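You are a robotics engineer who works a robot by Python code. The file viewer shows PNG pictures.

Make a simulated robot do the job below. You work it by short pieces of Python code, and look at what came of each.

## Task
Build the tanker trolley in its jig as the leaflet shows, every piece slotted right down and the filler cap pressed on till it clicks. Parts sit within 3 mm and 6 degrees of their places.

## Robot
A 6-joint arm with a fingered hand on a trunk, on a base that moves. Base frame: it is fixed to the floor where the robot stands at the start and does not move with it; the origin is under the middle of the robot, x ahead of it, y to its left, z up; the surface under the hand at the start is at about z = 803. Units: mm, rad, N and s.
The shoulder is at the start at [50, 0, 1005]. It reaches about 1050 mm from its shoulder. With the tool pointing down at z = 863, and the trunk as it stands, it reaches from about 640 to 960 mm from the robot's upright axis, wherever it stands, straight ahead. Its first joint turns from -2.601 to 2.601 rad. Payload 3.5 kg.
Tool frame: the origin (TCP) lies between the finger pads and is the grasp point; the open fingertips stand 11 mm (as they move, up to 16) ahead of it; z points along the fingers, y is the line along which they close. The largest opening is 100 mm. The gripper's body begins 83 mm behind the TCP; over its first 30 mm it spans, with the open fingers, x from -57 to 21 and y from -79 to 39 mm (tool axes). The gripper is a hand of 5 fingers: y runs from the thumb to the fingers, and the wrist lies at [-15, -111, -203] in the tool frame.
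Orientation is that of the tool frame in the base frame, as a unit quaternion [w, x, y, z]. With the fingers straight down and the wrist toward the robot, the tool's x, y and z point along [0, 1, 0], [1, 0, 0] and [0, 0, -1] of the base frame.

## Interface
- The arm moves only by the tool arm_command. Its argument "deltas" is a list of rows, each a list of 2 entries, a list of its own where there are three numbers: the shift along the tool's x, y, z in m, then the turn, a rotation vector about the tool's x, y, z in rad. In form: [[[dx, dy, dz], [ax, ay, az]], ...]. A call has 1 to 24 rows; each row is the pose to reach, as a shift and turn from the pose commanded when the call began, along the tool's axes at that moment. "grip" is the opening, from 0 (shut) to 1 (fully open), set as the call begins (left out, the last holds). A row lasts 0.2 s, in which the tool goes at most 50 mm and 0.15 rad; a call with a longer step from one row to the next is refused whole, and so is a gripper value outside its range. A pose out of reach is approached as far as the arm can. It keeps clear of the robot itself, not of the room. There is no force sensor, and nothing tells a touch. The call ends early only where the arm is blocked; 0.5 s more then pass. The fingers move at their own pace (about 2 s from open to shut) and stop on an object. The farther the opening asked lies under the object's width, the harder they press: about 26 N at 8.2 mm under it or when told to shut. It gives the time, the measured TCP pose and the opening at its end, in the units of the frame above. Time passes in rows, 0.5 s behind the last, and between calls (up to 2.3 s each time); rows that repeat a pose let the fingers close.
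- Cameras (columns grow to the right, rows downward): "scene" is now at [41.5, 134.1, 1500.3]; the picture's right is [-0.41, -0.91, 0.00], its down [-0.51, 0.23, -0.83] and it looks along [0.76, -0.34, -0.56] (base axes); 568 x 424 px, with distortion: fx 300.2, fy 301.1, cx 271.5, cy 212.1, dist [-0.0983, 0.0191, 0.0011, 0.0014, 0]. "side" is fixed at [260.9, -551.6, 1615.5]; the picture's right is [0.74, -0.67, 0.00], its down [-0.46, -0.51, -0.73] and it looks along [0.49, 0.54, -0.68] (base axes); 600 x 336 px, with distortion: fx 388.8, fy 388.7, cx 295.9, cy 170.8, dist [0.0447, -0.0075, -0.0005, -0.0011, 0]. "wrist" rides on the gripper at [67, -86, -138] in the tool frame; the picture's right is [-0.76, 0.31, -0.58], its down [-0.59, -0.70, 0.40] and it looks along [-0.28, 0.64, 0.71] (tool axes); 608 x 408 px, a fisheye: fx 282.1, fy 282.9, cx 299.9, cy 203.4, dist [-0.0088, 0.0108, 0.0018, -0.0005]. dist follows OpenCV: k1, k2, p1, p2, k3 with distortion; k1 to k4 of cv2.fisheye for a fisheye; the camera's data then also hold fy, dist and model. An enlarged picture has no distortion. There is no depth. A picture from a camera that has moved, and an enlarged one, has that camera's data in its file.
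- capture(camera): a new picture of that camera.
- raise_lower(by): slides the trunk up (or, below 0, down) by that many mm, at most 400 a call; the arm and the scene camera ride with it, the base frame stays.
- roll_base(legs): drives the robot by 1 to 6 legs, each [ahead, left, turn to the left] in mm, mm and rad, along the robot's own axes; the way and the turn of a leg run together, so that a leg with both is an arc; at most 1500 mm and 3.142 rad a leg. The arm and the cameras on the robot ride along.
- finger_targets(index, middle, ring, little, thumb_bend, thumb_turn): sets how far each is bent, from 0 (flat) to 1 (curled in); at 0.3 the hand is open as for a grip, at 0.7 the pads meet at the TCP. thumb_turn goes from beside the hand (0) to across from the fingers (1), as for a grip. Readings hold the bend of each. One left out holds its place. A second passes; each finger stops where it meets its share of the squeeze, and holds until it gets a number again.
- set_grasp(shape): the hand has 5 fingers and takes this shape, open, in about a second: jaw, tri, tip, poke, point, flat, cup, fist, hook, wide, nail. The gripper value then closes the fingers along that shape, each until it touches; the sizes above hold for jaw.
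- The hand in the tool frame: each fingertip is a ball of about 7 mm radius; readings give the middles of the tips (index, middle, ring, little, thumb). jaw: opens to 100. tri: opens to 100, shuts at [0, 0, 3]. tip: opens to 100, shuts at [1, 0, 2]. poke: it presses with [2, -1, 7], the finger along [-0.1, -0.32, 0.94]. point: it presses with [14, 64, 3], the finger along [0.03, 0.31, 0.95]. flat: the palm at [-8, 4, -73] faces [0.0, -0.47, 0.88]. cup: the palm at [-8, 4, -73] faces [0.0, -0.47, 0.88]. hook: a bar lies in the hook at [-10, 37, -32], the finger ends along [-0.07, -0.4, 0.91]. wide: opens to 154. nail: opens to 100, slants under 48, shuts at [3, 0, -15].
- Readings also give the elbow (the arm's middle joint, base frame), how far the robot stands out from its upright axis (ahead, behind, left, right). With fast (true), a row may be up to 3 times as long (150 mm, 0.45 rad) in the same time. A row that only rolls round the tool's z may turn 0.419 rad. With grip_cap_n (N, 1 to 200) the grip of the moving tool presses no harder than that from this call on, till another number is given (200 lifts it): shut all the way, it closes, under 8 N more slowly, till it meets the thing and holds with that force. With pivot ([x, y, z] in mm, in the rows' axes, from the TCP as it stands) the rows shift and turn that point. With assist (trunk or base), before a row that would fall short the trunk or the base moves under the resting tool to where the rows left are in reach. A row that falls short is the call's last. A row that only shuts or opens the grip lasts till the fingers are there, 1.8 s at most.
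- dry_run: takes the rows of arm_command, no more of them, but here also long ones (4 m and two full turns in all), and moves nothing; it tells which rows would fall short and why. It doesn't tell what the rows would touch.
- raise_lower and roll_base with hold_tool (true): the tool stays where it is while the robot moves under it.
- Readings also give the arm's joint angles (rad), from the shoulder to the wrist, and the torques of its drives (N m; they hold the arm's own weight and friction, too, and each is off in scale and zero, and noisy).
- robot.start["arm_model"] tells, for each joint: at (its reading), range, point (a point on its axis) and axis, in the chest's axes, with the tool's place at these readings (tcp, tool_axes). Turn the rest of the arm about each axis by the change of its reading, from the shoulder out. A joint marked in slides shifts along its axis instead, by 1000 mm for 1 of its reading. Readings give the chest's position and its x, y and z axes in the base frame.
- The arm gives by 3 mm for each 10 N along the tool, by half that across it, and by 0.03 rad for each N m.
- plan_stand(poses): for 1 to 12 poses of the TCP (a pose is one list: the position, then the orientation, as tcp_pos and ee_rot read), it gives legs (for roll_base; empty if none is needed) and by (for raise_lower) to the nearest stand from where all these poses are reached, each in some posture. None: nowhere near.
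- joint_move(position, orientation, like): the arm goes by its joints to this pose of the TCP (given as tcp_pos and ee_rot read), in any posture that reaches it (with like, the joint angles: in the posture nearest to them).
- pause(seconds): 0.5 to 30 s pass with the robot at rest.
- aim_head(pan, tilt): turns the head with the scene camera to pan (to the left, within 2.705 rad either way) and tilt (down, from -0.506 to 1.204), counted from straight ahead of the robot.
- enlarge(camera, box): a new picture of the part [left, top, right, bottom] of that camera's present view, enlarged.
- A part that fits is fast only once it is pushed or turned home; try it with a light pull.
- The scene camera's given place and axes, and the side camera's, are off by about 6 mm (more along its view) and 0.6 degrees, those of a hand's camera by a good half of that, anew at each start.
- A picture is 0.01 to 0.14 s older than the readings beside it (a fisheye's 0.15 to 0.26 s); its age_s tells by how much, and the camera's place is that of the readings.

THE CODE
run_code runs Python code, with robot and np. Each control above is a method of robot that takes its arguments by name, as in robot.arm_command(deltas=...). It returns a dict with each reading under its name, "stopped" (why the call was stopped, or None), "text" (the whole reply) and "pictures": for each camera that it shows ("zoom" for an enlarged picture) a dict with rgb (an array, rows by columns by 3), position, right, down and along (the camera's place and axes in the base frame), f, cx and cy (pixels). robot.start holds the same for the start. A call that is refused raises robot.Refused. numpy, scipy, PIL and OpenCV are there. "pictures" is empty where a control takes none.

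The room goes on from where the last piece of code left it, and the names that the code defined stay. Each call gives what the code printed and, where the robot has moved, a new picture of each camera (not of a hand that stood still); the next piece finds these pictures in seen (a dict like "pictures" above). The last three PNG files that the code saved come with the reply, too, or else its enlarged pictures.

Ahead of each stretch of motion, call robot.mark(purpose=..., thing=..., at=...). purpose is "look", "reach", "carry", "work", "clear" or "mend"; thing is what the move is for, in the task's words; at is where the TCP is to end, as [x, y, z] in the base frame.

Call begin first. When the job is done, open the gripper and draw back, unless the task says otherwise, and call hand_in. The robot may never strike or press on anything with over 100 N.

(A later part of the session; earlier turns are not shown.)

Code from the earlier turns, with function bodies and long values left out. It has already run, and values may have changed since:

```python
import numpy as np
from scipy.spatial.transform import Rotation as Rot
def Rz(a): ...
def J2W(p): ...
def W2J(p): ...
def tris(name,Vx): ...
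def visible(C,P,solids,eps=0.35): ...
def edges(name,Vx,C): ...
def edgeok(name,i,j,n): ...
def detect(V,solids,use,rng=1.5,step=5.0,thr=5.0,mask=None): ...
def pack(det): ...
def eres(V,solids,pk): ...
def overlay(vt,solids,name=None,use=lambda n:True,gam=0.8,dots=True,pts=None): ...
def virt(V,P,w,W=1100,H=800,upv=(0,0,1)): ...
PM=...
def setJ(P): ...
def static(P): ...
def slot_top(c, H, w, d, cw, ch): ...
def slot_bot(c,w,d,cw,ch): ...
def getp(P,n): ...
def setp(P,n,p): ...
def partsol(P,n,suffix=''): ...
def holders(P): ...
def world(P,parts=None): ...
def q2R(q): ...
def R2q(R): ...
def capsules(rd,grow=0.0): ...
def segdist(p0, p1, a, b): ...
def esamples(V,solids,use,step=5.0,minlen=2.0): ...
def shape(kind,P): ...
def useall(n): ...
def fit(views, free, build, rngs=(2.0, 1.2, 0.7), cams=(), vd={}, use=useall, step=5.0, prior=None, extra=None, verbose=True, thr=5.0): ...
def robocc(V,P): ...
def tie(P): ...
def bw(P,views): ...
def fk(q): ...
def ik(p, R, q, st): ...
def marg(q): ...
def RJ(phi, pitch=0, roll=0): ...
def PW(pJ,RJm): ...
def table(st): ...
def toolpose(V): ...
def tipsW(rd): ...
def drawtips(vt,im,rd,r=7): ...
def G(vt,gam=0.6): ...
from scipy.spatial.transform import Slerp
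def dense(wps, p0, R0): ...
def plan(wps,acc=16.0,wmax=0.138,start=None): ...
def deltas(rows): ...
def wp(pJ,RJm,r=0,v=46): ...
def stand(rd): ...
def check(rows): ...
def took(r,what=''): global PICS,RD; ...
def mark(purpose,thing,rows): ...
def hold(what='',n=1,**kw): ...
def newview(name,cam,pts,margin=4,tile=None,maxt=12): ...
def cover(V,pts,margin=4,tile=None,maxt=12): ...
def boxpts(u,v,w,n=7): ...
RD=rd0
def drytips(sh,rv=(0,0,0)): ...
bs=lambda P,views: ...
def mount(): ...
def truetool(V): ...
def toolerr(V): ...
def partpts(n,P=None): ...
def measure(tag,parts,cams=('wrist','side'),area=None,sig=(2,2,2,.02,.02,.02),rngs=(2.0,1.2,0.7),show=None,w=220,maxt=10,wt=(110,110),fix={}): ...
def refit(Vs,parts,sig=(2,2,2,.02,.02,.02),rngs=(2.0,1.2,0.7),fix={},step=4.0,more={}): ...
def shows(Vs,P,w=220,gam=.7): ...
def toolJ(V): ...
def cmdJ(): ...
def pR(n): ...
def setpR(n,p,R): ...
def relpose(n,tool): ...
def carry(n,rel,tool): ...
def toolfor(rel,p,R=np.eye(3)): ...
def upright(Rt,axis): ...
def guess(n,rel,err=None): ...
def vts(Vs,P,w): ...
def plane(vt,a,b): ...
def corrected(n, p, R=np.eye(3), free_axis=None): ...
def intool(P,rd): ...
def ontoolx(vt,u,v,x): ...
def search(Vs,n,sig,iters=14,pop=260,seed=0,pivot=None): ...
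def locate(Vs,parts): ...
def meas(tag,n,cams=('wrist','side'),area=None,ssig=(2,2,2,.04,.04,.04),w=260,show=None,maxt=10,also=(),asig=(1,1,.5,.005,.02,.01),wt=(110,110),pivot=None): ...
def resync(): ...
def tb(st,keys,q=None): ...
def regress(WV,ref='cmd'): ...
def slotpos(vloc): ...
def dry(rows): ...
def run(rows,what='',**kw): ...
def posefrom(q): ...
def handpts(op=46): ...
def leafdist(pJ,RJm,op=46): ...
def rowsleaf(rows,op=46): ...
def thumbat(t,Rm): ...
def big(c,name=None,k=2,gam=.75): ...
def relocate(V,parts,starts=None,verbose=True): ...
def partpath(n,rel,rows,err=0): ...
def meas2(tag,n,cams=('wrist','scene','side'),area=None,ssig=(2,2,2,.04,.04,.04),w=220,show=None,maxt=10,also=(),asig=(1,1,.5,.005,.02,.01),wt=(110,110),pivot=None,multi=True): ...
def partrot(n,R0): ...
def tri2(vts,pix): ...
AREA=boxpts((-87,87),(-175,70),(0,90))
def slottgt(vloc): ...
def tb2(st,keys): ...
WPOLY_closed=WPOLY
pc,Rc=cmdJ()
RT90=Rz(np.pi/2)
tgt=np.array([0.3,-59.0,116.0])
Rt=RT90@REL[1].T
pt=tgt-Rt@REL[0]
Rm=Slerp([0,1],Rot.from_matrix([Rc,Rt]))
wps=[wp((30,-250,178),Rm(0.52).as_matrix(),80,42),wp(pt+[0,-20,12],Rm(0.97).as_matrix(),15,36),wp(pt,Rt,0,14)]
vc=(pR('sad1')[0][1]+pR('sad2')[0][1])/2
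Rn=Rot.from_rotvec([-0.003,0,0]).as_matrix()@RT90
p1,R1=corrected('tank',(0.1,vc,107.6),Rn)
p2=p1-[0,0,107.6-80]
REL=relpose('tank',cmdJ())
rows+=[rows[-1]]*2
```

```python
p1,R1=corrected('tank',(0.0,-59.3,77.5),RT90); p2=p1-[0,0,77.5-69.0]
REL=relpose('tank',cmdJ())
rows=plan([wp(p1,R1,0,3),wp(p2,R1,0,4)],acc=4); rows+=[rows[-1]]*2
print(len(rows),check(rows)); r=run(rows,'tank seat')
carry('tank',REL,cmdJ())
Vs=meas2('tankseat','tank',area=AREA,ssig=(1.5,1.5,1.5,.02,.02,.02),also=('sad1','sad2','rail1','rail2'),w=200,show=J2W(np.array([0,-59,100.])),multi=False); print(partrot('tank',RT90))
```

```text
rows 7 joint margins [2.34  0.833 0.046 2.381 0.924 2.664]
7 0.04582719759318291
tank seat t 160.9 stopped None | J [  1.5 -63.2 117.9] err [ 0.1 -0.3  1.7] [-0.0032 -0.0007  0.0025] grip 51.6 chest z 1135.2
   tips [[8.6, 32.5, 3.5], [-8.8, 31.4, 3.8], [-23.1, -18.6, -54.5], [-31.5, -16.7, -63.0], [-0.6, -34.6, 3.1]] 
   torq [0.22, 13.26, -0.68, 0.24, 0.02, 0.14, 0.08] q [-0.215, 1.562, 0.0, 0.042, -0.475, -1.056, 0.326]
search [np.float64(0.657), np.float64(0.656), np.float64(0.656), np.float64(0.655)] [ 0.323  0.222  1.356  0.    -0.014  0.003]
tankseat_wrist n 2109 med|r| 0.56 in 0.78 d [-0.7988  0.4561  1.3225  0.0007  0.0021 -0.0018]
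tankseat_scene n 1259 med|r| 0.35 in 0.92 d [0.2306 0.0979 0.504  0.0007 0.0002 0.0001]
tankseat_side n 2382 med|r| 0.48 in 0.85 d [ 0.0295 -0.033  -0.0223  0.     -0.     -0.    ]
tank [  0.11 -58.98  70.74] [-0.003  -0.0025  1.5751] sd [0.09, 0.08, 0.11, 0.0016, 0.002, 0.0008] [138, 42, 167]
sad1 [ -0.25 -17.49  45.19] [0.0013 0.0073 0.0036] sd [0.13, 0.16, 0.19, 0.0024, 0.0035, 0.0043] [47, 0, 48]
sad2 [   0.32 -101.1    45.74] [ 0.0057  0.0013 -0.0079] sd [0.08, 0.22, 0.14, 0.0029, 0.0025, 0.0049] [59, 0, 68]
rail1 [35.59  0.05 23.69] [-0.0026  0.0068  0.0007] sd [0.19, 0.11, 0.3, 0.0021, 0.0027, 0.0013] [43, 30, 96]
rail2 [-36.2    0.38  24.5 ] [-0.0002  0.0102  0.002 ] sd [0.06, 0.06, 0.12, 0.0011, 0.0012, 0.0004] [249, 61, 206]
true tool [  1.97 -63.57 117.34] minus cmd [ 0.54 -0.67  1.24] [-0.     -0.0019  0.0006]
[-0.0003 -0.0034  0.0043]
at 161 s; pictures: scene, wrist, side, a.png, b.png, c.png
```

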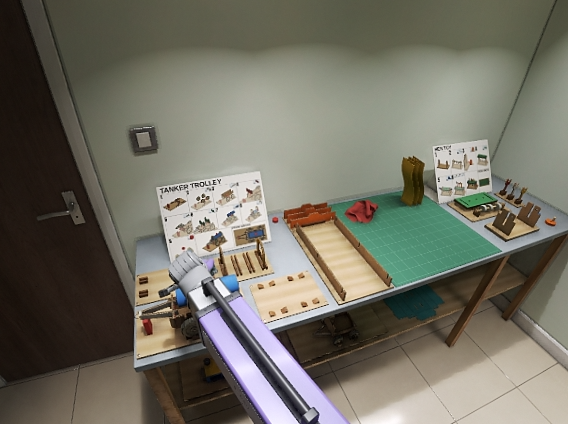

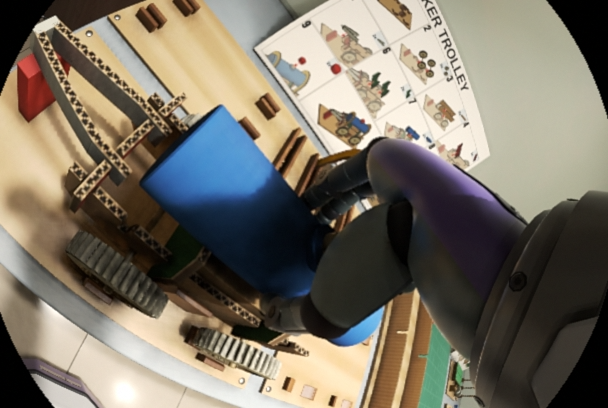

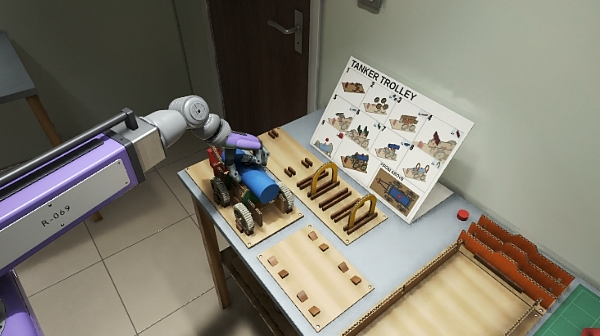

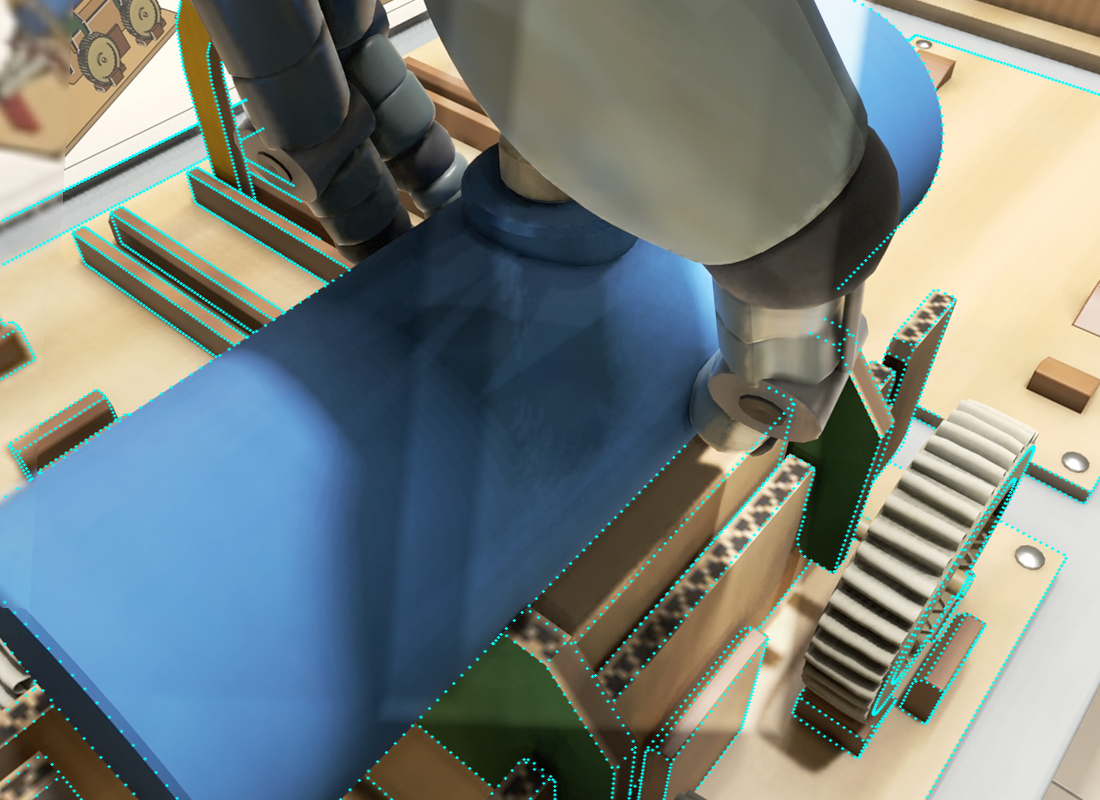

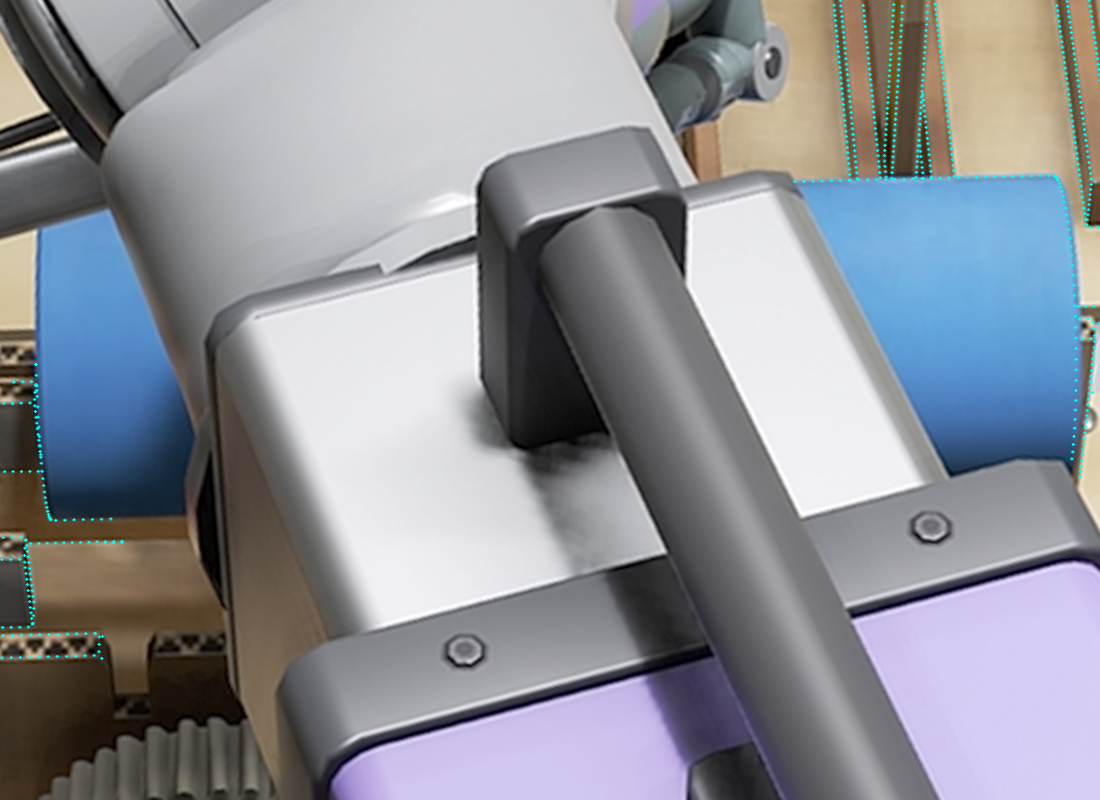

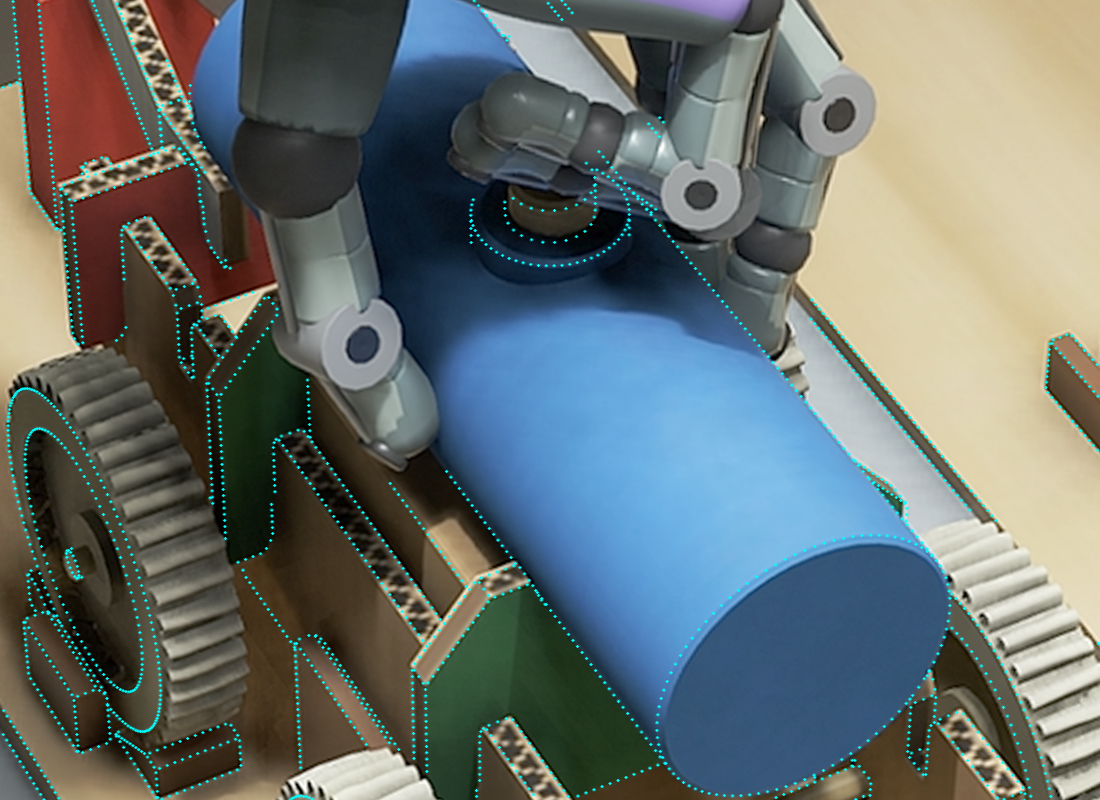

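```python
pc,Rc=cmdJ(); Rh1=RJ(-90,8,0); Rm=Slerp([0,1],Rot.from_matrix([Rc,Rh1]))
def hoopgrip(n,pitch,rad=41.5):
    p,R=pR(n); return np.array([p[0]-rad*np.sin(np.radians(pitch)),p[1],-2.9+PM['h_zc']+rad*np.cos(np.radians(pitch))])
gh=hoopgrip('hoop1',8); print(gh)
hov=gh+[0,0,25]
wps=[wp(pc+[0,0,62],Rc,16,24),wp((110,-110,185),Rm(0.65).as_matrix(),45,46),wp(hov,Rh1,0,24)]
rows=plan(wps,acc=12); rows+=[rows[-1]]*2
print(len(rows),check(rows),rowsleaf(rows,72),[W2J(p).round(0).tolist() for p,R in rows])
mark('clear','blue tank',J2W(pc+[0,0,62]))
r=hold('release',1,grip=0.72)
Vs=meas2('tankrel','tank',cams=('wrist','side'),area=AREA,ssig=None,w=200,show=J2W(np.array([0,-59,120.])),multi=False); print(partrot('tank',RT90))
```

```text
[ 182.5784348  -138.81006244   94.81835595]
rows 20 joint margins [2.343 0.74  0.046 2.167 0.436 1.188]
20 0.04582654758846609 (np.float64(136.9), [8.0, 43.0, 4.0]) [[1.0, -63.0, 122.0], [1.0, -63.0, 138.0], [1.0, -63.0, 161.0], [8.0, -66.0, 177.0], [18.0, -70.0, 179.0], [31.0, -76.0, 180.0], [45.0, -82.0, 181.0], [59.0, -88.0, 182.0], [73.0, -94.0, 183.0], [86.0, -99.0, 182.0], [98.0, -105.0, 180.0], [112.0, -110.0, 176.0], [131.0, -118.0, 165.0], [148.0, -125.0, 151.0], [163.0, -131.0, 137.0], [174.0, -135.0, 128.0], [180.0, -138.0, 122.0], [183.0, -139.0, 120.0], [183.0, -139.0, 120.0], [183.0, -139.0, 120.0]]
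release t 162.7 stopped None | J [  1.8 -63.5 115.6] err [ 0.4 -0.6 -0.6] [-0.0019  0.0003 -0.0005] grip 72.5 chest z 1135.1
   tips [[9.1, 42.7, 2.2], [-9.0, 42.5, 4.7], [-22.4, -18.4, -42.6], [-33.1, -15.9, -51.9], [0.0, -43.7, 2.7]] 
   torq [0.42, 15.99, -0.6, 0.32, -0.38, 0.57, 0.09] q [-0.213, 1.559, 0.0, 0.042, -0.475, -1.054, 0.326]
tankrel_wrist n 1966 med|r| 0.61 in 0.8 d [ 1.1461 -0.0933  1.2864 -0.     -0.0003 -0.0016]
tankrel_side n 2295 med|r| 0.48 in 0.86 d [ 0.0205 -0.0223 -0.0268 -0.     -0.     -0.    ]
tank [ -0.7  -58.92  70.86] [0.0121 0.0121 1.5751] sd [0.18, 0.08, 0.11, 0.0034, 0.0036, 0.0008] [120, 135]
true tool [  2.04 -63.67 115.6 ] minus cmd [ 0.61 -0.77 -0.51] [ 0.0006 -0.0008  0.0008]
[0.     0.0154 0.0043]
at 163 s; pictures: scene, wrist, side, a.png, b.png
```

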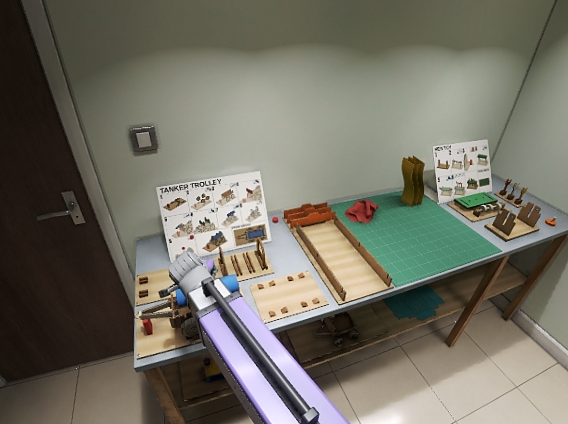

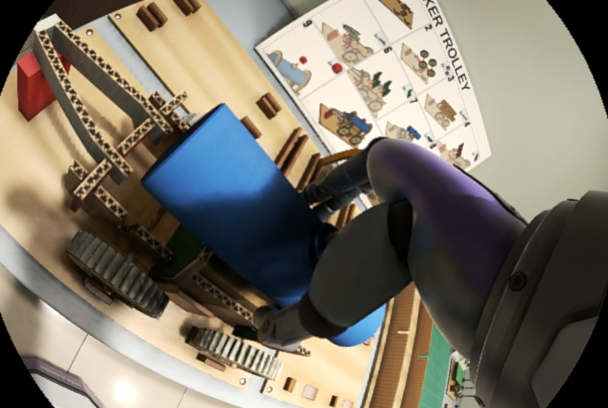

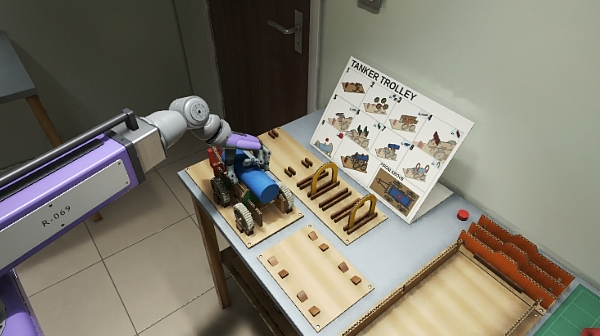

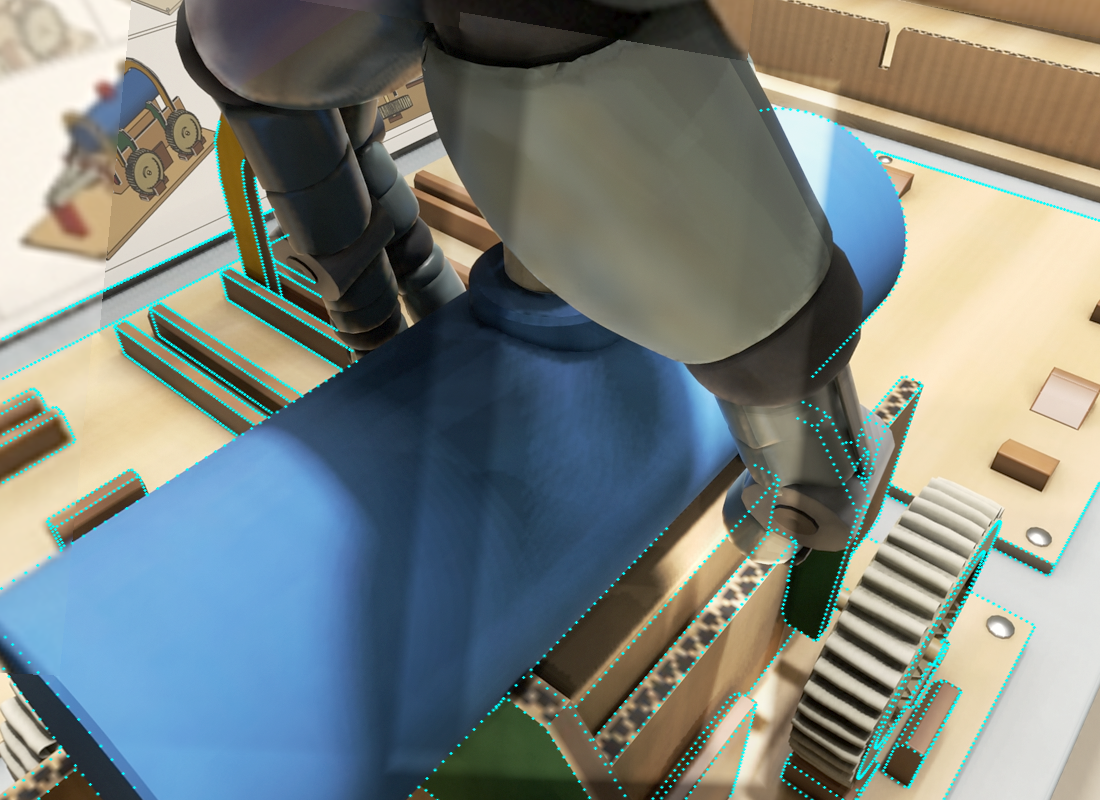

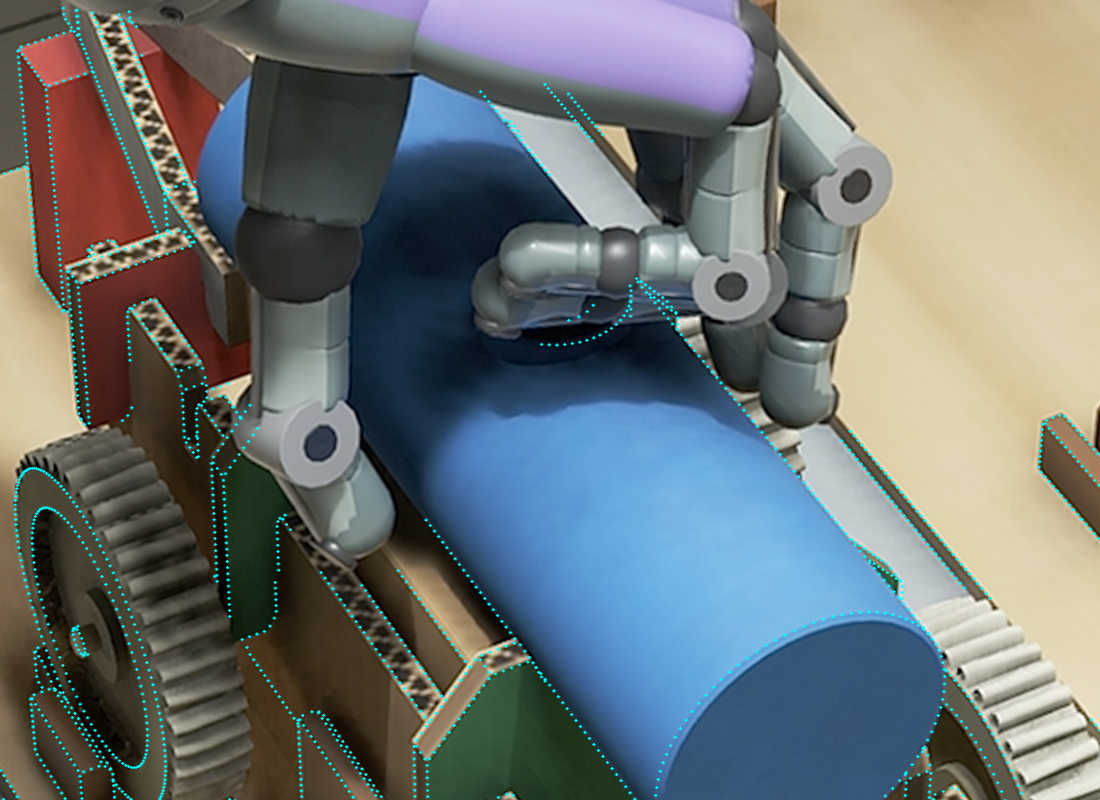

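```python
mark('reach','yellow hoop',J2W(gh)); r=run(rows,'to hoop 1')
V2=meas2('tankcheck','tank',cams=('scene','side'),area=AREA,ssig=None,also=('sad1','sad2','rail1','rail2'),w=160); print(partrot('tank',RT90))
Vs=meas2('hoop1hover','hoop1',area=boxpts((110,265),(-330,-60),(0,100)),ssig=None,w=200,show=J2W(np.array([189,-138,85.])))
```

```text
to hoop 1 t 166.8 stopped None | J [ 182.8 -137.7  119.7] err [ 0.2  1.1 -0.2] [-0.0024 -0.0007  0.0003] grip 72.5 chest z 1134.4
   tips [[9.1, 42.7, 2.2], [-9.0, 42.5, 4.7], [-22.9, -17.4, -39.7], [-34.0, -15.5, -48.7], [0.0, -43.7, 2.7]] 
   torq [0.18, 21.27, -0.57, 0.42, -0.76, 0.07, 0.04] q [-0.108, 1.566, 0.0, 0.276, -0.66, -1.567, 1.808]
tankcheck_scene n 1224 med|r| 0.4 in 0.91 d [ 0.1061  0.5121  0.435   0.0004 -0.0001 -0.0003]
tankcheck_side n 2609 med|r| 0.41 in 0.86 d [ 0.0462 -0.0447  0.0079  0.     -0.     -0.0001]
tank [ -0.39 -59.35  70.41] [0.0056 0.0129 1.5728] sd [0.16, 0.16, 0.16, 0.0024, 0.0025, 0.0008] [62, 276]
sad1 [ -0.37 -17.78  45.66] [-0.0016  0.0065  0.0084] sd [0.16, 0.15, 0.19, 0.003, 0.0037, 0.0037] [54, 69]
sad2 [   0.12 -101.02   45.73] [ 0.0034  0.003  -0.0056] sd [0.31, 0.41, 0.44, 0.0037, 0.0042, 0.0059] [0, 66]
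rail1 [35.31 -0.11 23.85] [-0.0035  0.0095  0.0015] sd [0.31, 0.22, 0.36, 0.0022, 0.0031, 0.0019] [45, 96]
rail2 [-36.24   0.45  24.49] [0.0005 0.0141 0.002 ] sd [0.14, 0.11, 0.16, 0.0014, 0.0023, 0.0007] [136, 208]
[-0.0046  0.0118  0.002 ]
hoop1hover_wrist n 1844 med|r| 0.52 in 0.76 d [ 1.0883 -0.5909 -0.4621  0.0018 -0.0003 -0.0014]
hoop1hover_scene n 971 med|r| 0.26 in 0.94 d [ 0.488   0.4577 -0.4085  0.0002  0.0003  0.    ]
hoop1hover_side n 2399 med|r| 0.35 in 0.9 d [ 0.0086 -0.0173 -0.0078  0.     -0.      0.0002]
hoop1 [ 188.39 -139.04   -2.72] [-0.0056 -0.0001  0.0003] sd [0.13, 0.15, 0.13, 0.0019, 0.0027, 0.0016] [113, 0, 162]
true tool [ 182.07 -138.57  119.35] minus cmd [-0.51  0.24 -0.47] [-0.0001 -0.0015  0.0016]
at 167 s; pictures: scene, wrist, side, a.png, b.png, c.png
```

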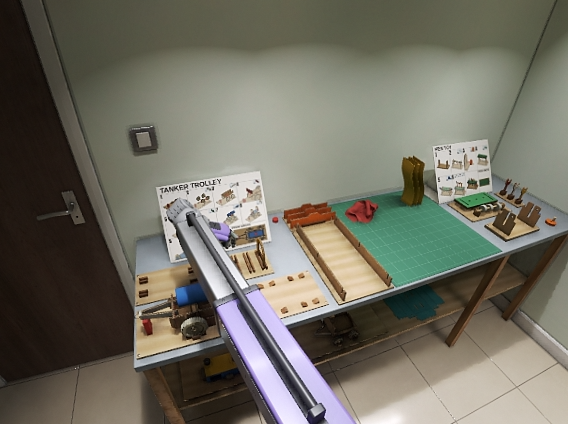

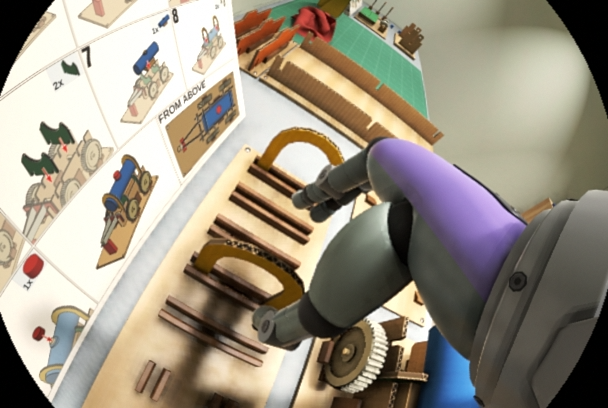

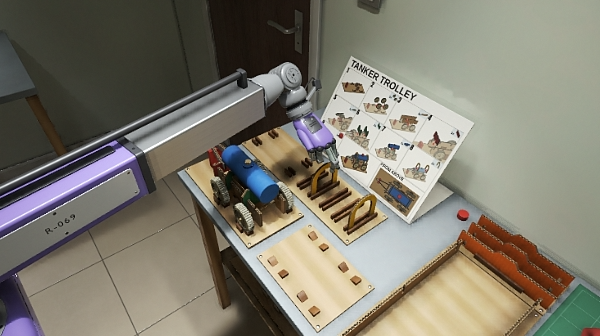

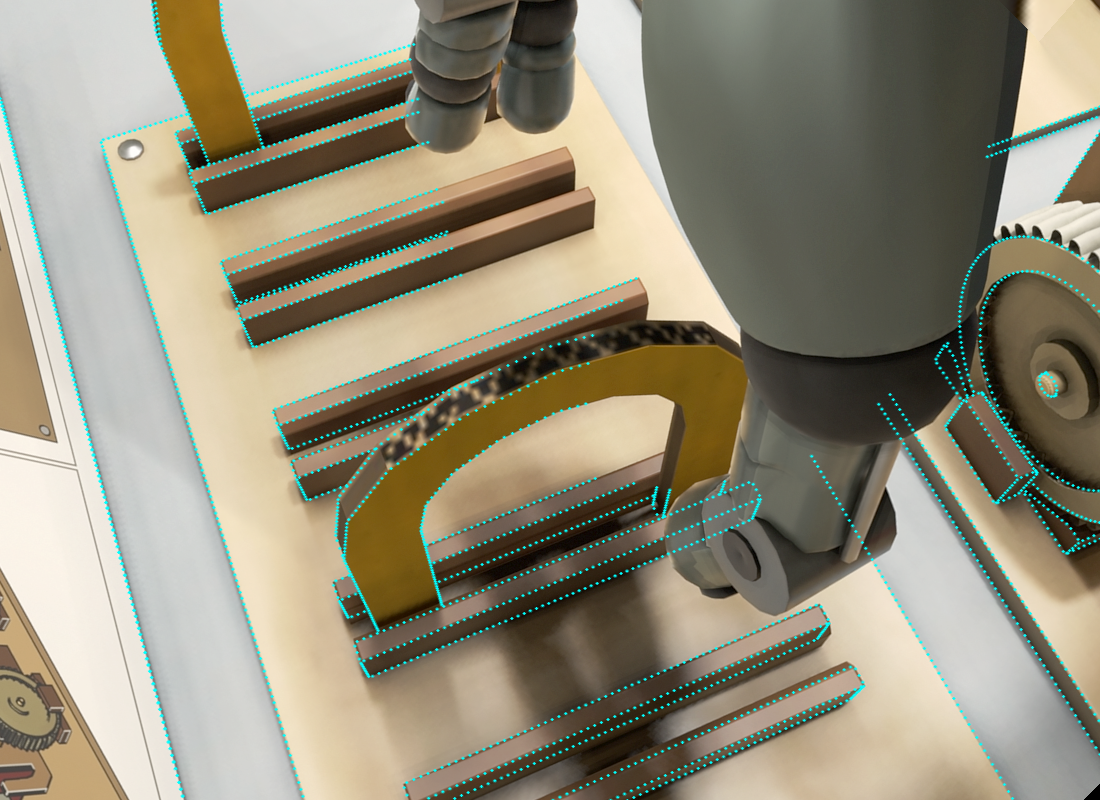

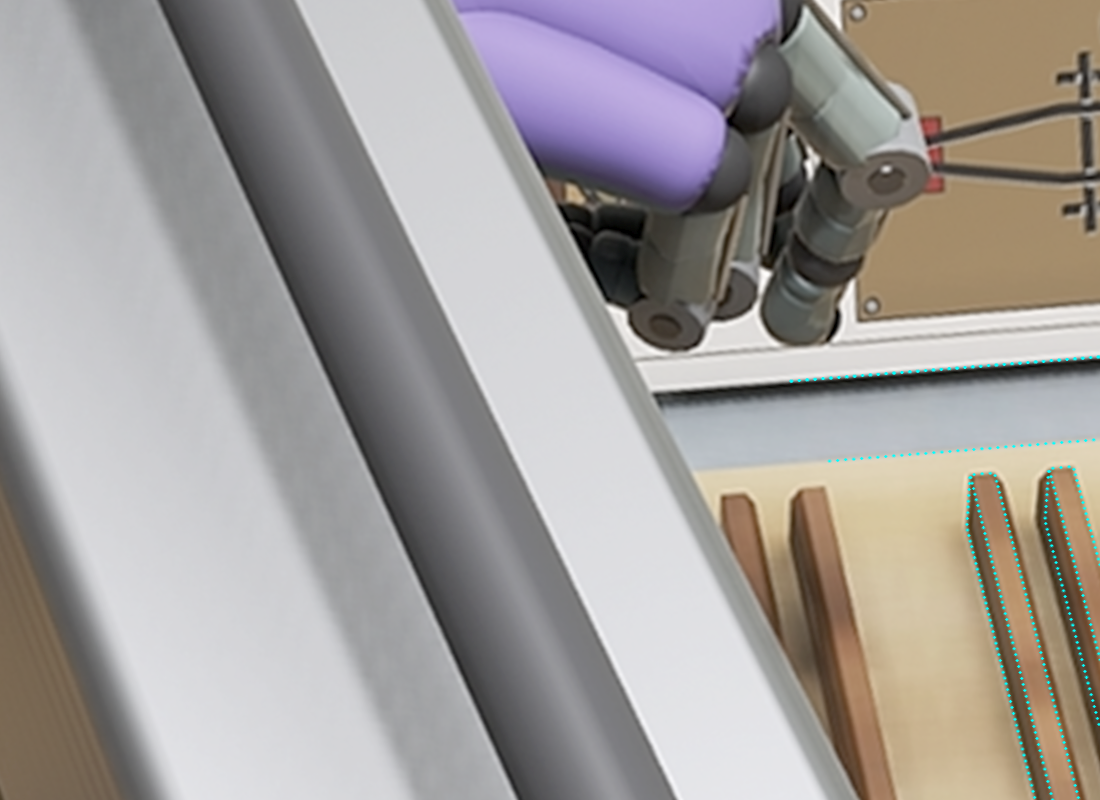

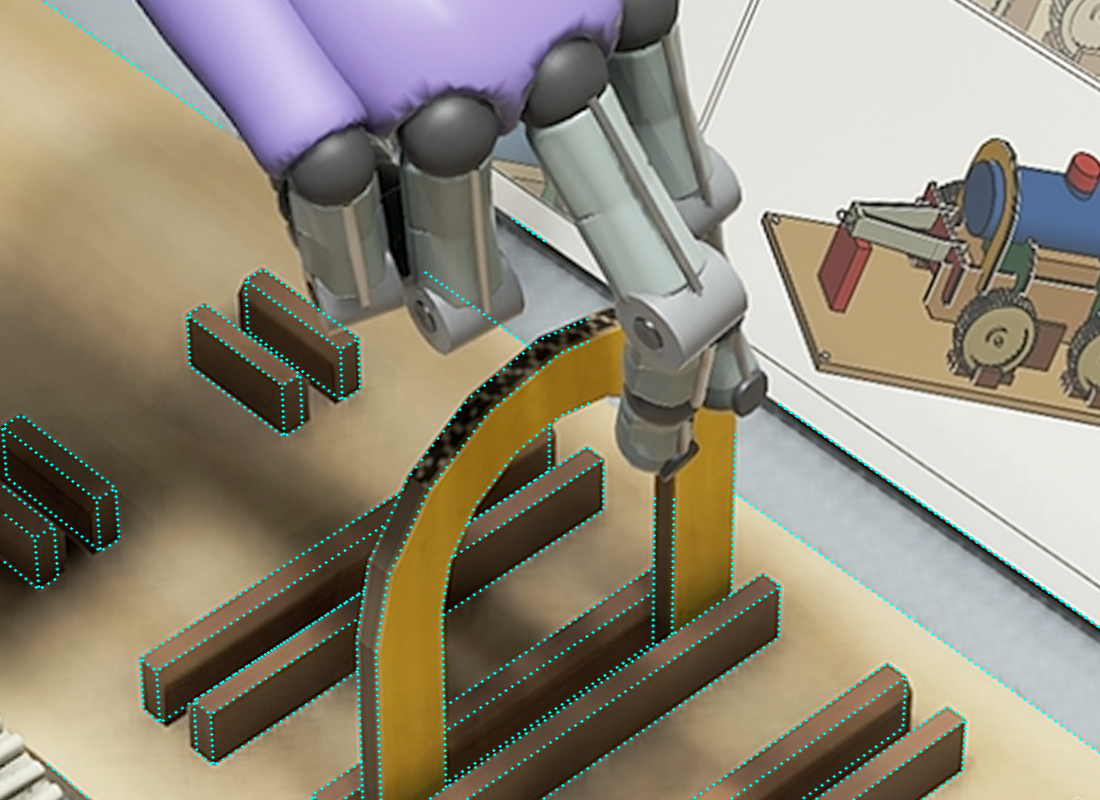

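```python
g=gh+[0.5,-0.7,0.3]
rows=plan([wp(g,Rh1,0,10)],acc=6)
mark('reach','yellow hoop',rows); r=run(rows,'down to hoop 1',grip=0.2)
r=hold('close',1,grip=0.0,grip_cap_n=12)
WPOLY=WPOLY_closed
Vs=meas2('hoop1grip','hoop1',cams=('wrist','side'),area=boxpts((110,265),(-330,-60),(0,100)),ssig=(1,2,1,.04,.02,.04),w=200,show=J2W(np.array([189,-138,65.])),multi=False)
```

```text
down to hoop 1 t 168.3 stopped None | J [ 184.3 -138.4   93.8] err [ 1.3  1.1 -1.4] [-0.0025 -0.0007  0.0023] grip 21.0 chest z 1134.4
   tips [[9.1, 17.5, 3.5], [-8.5, 17.1, 3.4], [-22.9, -17.4, -39.7], [-34.0, -15.5, -48.7], [0.0, -19.9, 3.7]] 
   torq [0.39, 21.93, -0.54, -0.82, -0.7, -0.04, 0.04] q [-0.106, 1.532, 0.0, 0.278, -0.66, -1.539, 1.827]
close t 169.7 stopped None | J [ 184.2 -138.4   94. ] err [ 1.2  1.1 -1.2] [-0.0026  0.0013  0.0023] grip 6.5 chest z 1134.4
   tips [[8.3, 14.0, 4.4], [-8.1, 6.9, 3.7], [-22.9, -17.4, -39.7], [-34.0, -15.5, -48.7], [0.1, -11.1, 2.9]] 
   torq [0.13, 21.16, -0.69, -0.59, -0.68, 0.01, 0.08] q [-0.106, 1.532, 0.0, 0.278, -0.66, -1.539, 1.826]
search [np.float64(0.744), np.float64(0.744), np.float64(0.744), np.float64(0.744)] [-0.028  1.858  0.158 -0.029  0.    -0.006]
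hoop1grip_wrist n 1678 med|r| 0.47 in 0.8 d [-0.4686 -1.5897 -0.3764  0.0014 -0.0001 -0.0004]
hoop1grip_side n 2343 med|r| 0.35 in 0.89 d [ 0.0031 -0.015  -0.0166  0.     -0.      0.0002]
hoop1 [ 188.37 -139.1    -3.59] [-0.0354  0.0001 -0.0109] sd [0.12, 0.14, 0.19, 0.002, 0.0026, 0.0017] [127, 147]
true tool [ 183.06 -139.04   95.  ] minus cmd [-0.02  0.47 -0.12] [-0.0006 -0.0009  0.003 ]
at 170 s; pictures: scene, wrist, side, a.png, b.png
```

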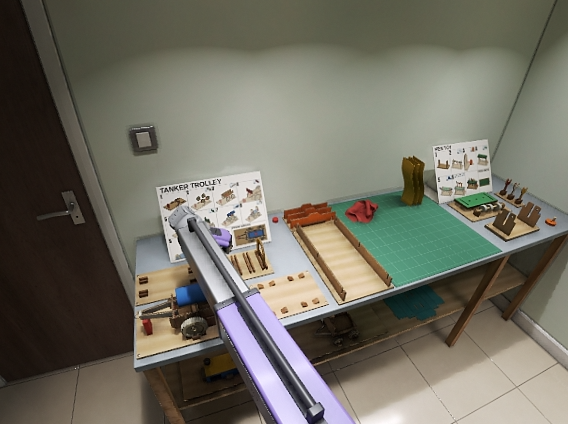

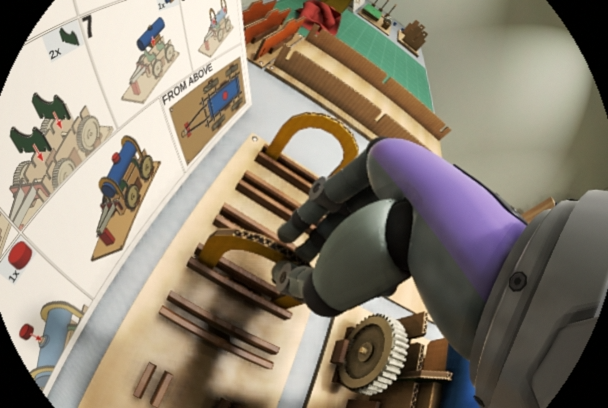

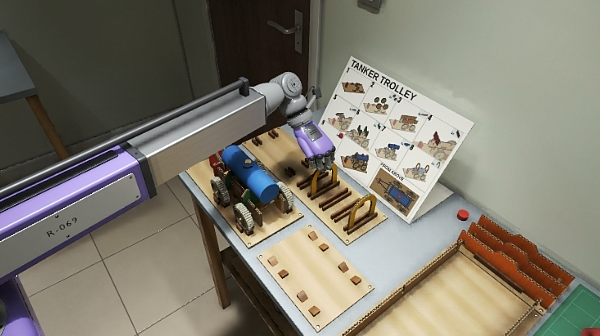

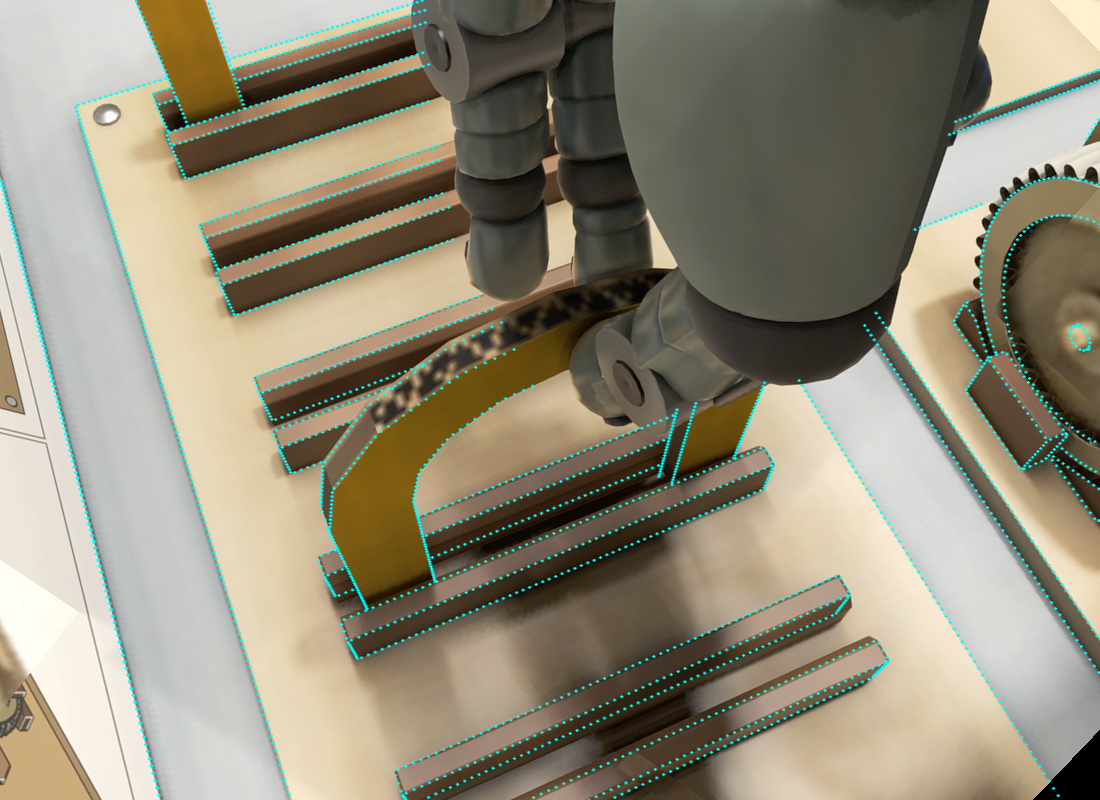

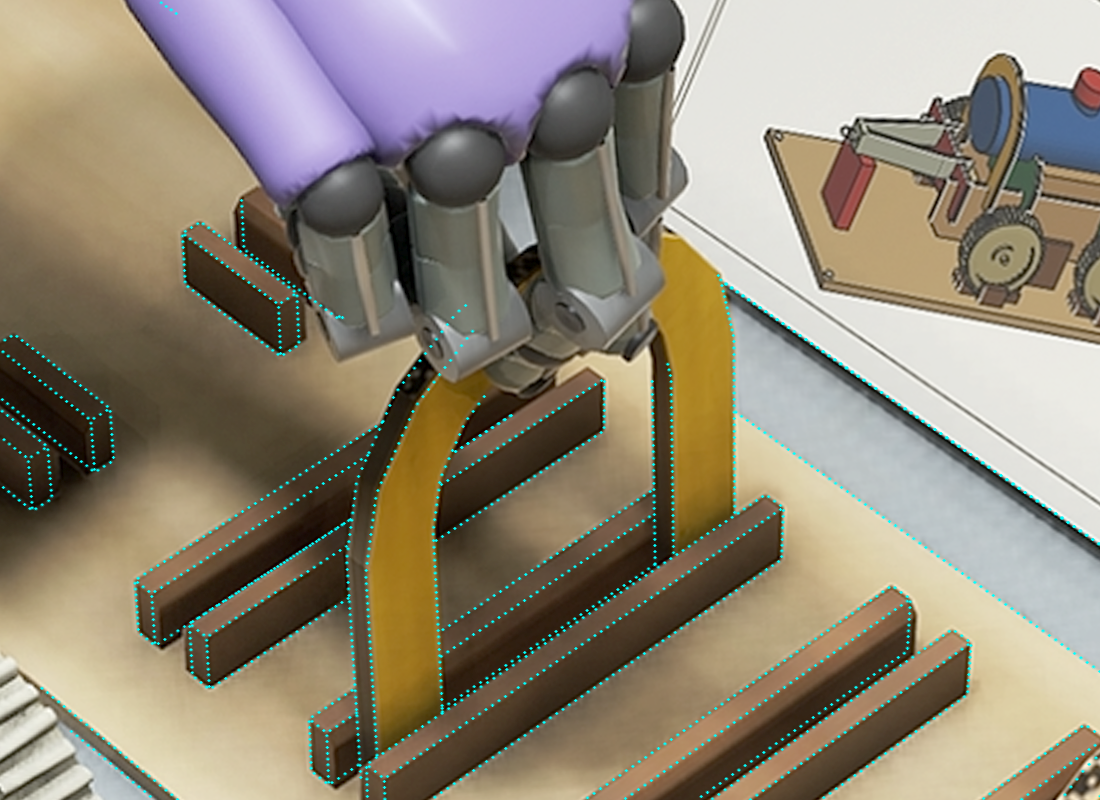

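```python
r=hold('settle',2)
print(RD['grip_width'],RD['bend'])
Vs=meas2('hoop1grip2','hoop1',cams=('wrist','side'),area=boxpts((110,265),(-330,-60),(0,100)),ssig=(1,2,1,.04,.02,.04),w=200,show=J2W(np.array([189,-138,65.])),multi=False)
```

```text
settle t 170.6 stopped None | J [ 184.  -138.4   93.8] err [ 1.   1.1 -1.4] [-0.0029  0.0013  0.0063] grip 4.3 chest z 1134.4
   tips [[7.7, 8.0, 1.9], [-5.5, 5.4, 4.7], [-22.5, -19.6, -50.7], [-31.9, -18.0, -59.6], [1.3, -8.5, 2.8]] 
   torq [-0.02, 21.48, -0.47, 0.05, -0.61, 0.01, 0.14] q [-0.106, 1.532, 0.0, 0.278, -0.661, -1.539, 1.824]
4.3 [0.7, 0.69, 1.0, 1.0, 0.69, 1.0]
search [np.float64(0.605), np.float64(0.603), np.float64(0.603), np.float64(0.603)] [-0.38  -2.282  0.794  0.     0.011  0.004]
hoop1grip2_wrist n 1638 med|r| 0.47 in 0.78 d [-0.4301 -2.1033 -0.8256  0.0002  0.0013 -0.0001]
hoop1grip2_side n 2354 med|r| 0.35 in 0.89 d [ 0.0061 -0.0172 -0.0102  0.     -0.      0.0002]
hoop1 [ 187.35 -141.53   -2.02] [-0.0418  0.024  -0.0075] sd [0.13, 0.1, 0.18, 0.0015, 0.0033, 0.0016] [78, 152]
true tool [ 183.44 -139.32   95.39] minus cmd [0.36 0.19 0.27] [-0.002  -0.0016  0.0068]
at 171 s; pictures: scene, wrist, side, a.png, b.png
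```

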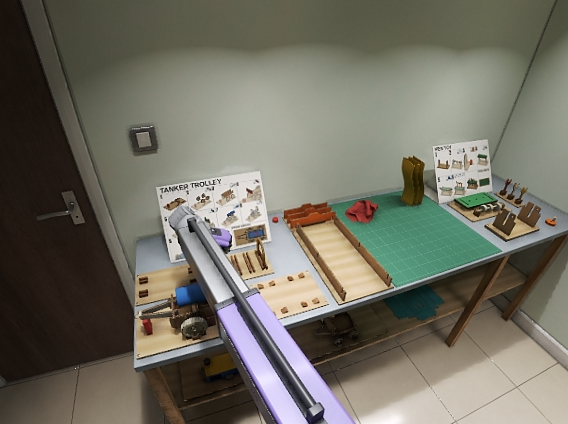

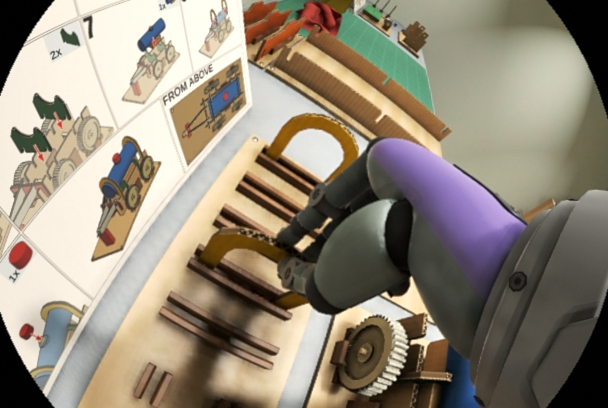

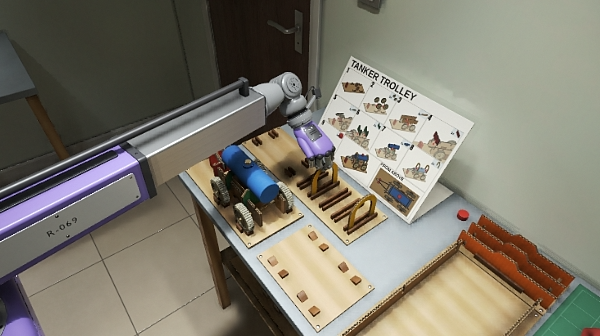

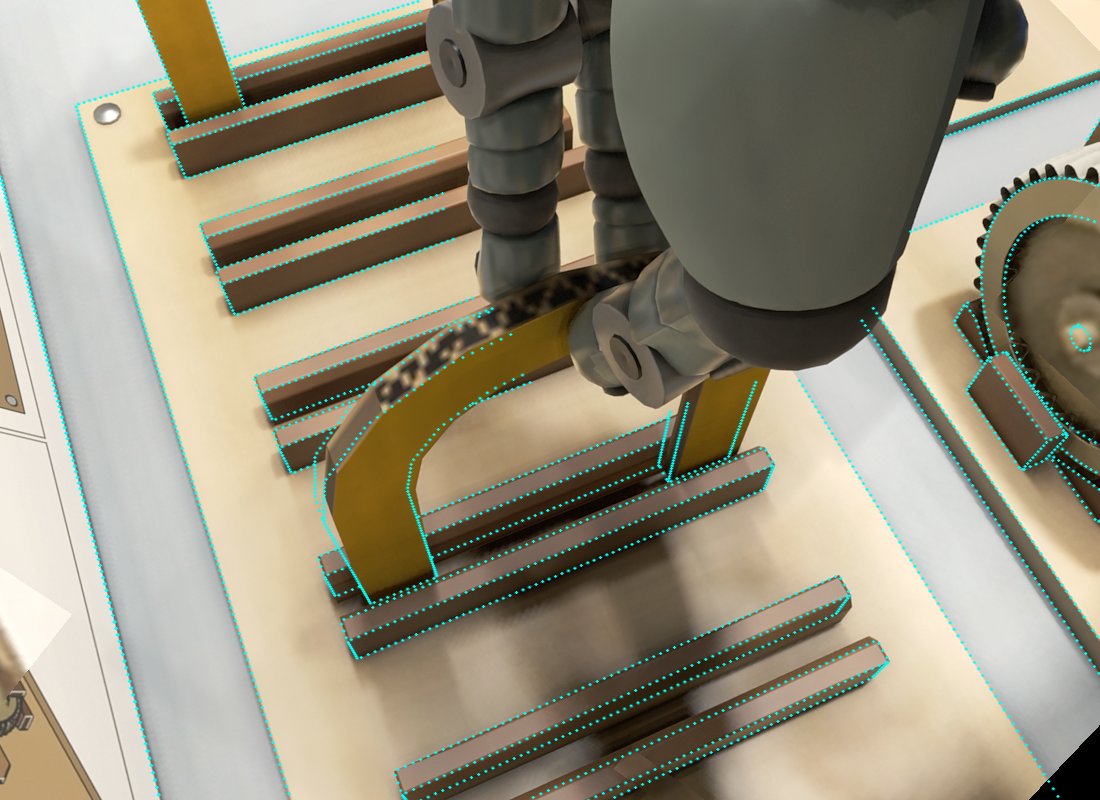

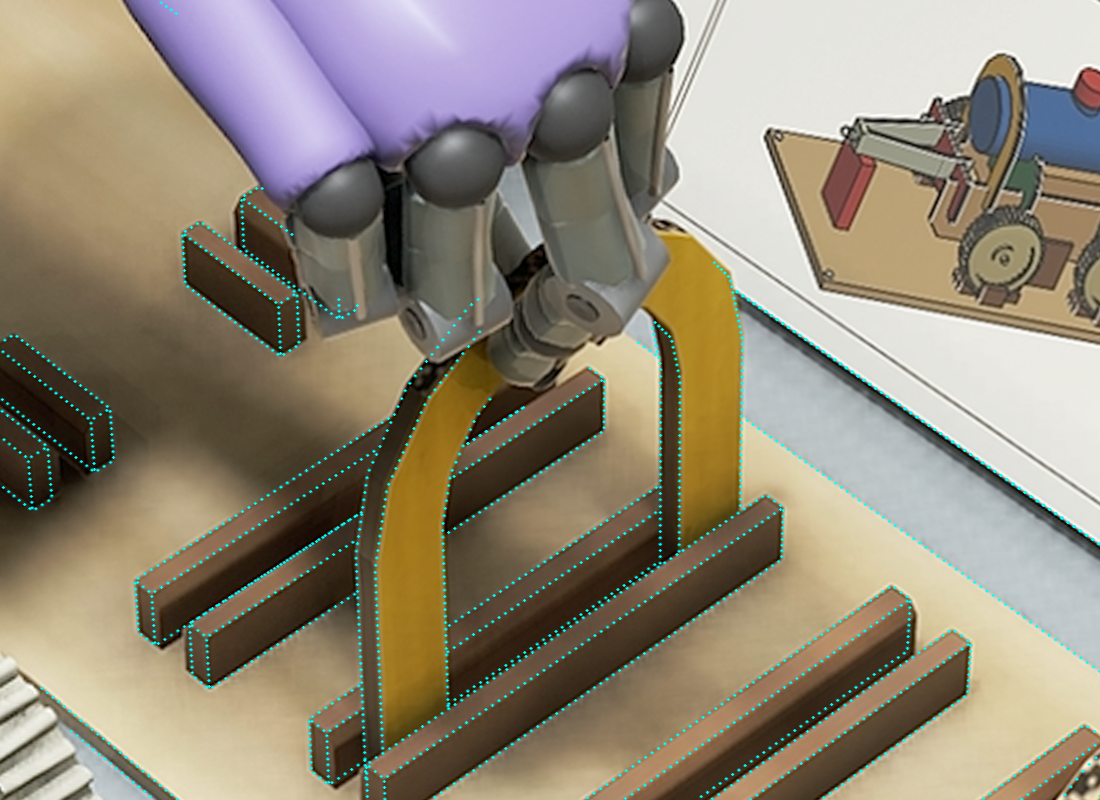

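```python
pc,Rc=cmdJ(); setpR('hoop1',np.array([188.3,-141.3,-2.3]),Rot.from_rotvec([-0.045,0.005,-0.01]).as_matrix()); REL=relpose('hoop1',cmdJ())
tgt=np.array([0,12,151.0]); Rt=REL[1].T; pt=tgt-Rt@REL[0]; print(pt,Rt.round(3))
Rm=Slerp([0,1],Rot.from_matrix([Rc,Rt]))
wps=[wp(pc+[0,1,26],Rc,10,16),wp((160,-95,235),Rm(0.5).as_matrix(),50,42),wp(pt+[60,-22,8],Rt,25,40),wp(pt,Rt,0,25)]
rows=plan(wps,acc=10); rows+=[rows[-1]]*2
print(len(rows),check(rows),dry(rows)); partpath('hoop1',REL,rows)
```

```text
[ -5.70433525   9.35173614 248.3717205 ] [[ 0.99   0.01   0.144]
 [ 0.004 -0.999  0.046]
 [ 0.144 -0.045 -0.989]]
rows 15 joint margins [2.172 0.637 0.051 2.202 0.121 1.082]
15 0.051419449937148254 every row is in reach
[ 183. -139.  100.] [ 142. -144.    2.] [ 234. -135.  104.]
[ 183. -139.  114.] [ 142. -144.   16.] [ 234. -135.  118.]
[ 180. -133.  135.] [ 140. -138.   37.] [ 232. -129.  139.]
[ 174. -122.  164.] [ 134. -126.   66.] [ 226. -118.  168.]
[ 166. -108.  200.] [ 126. -111.  103.] [ 218. -104.  204.]
[148. -88. 230.] [108. -90. 132.] [200. -84. 234.]
[120. -64. 243.] [ 80. -65. 146.] [172. -60. 247.]
[ 90. -40. 249.] [ 49. -41. 152.] [141. -36. 253.]
[ 60. -18. 254.] [ 20. -18. 157.] [111. -14. 258.]
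[ 34.  -5. 254.] [ -6.  -5. 156.] [ 85.  -1. 258.]
[ 12.   3. 251.] [-28.   3. 153.] [ 64.   7. 255.]
[ -1.   8. 249.] [-41.   8. 152.] [ 50.  12. 253.]
[ -6.   9. 248.] [-46.   9. 151.] [ 46.  13. 252.]
[ -6.   9. 248.] [-46.   9. 151.] [ 46.  13. 252.]
[ -6.   9. 248.] [-46.   9. 151.] [ 46.  13. 252.]
at 171 s; pictures: scene, wrist, side
```

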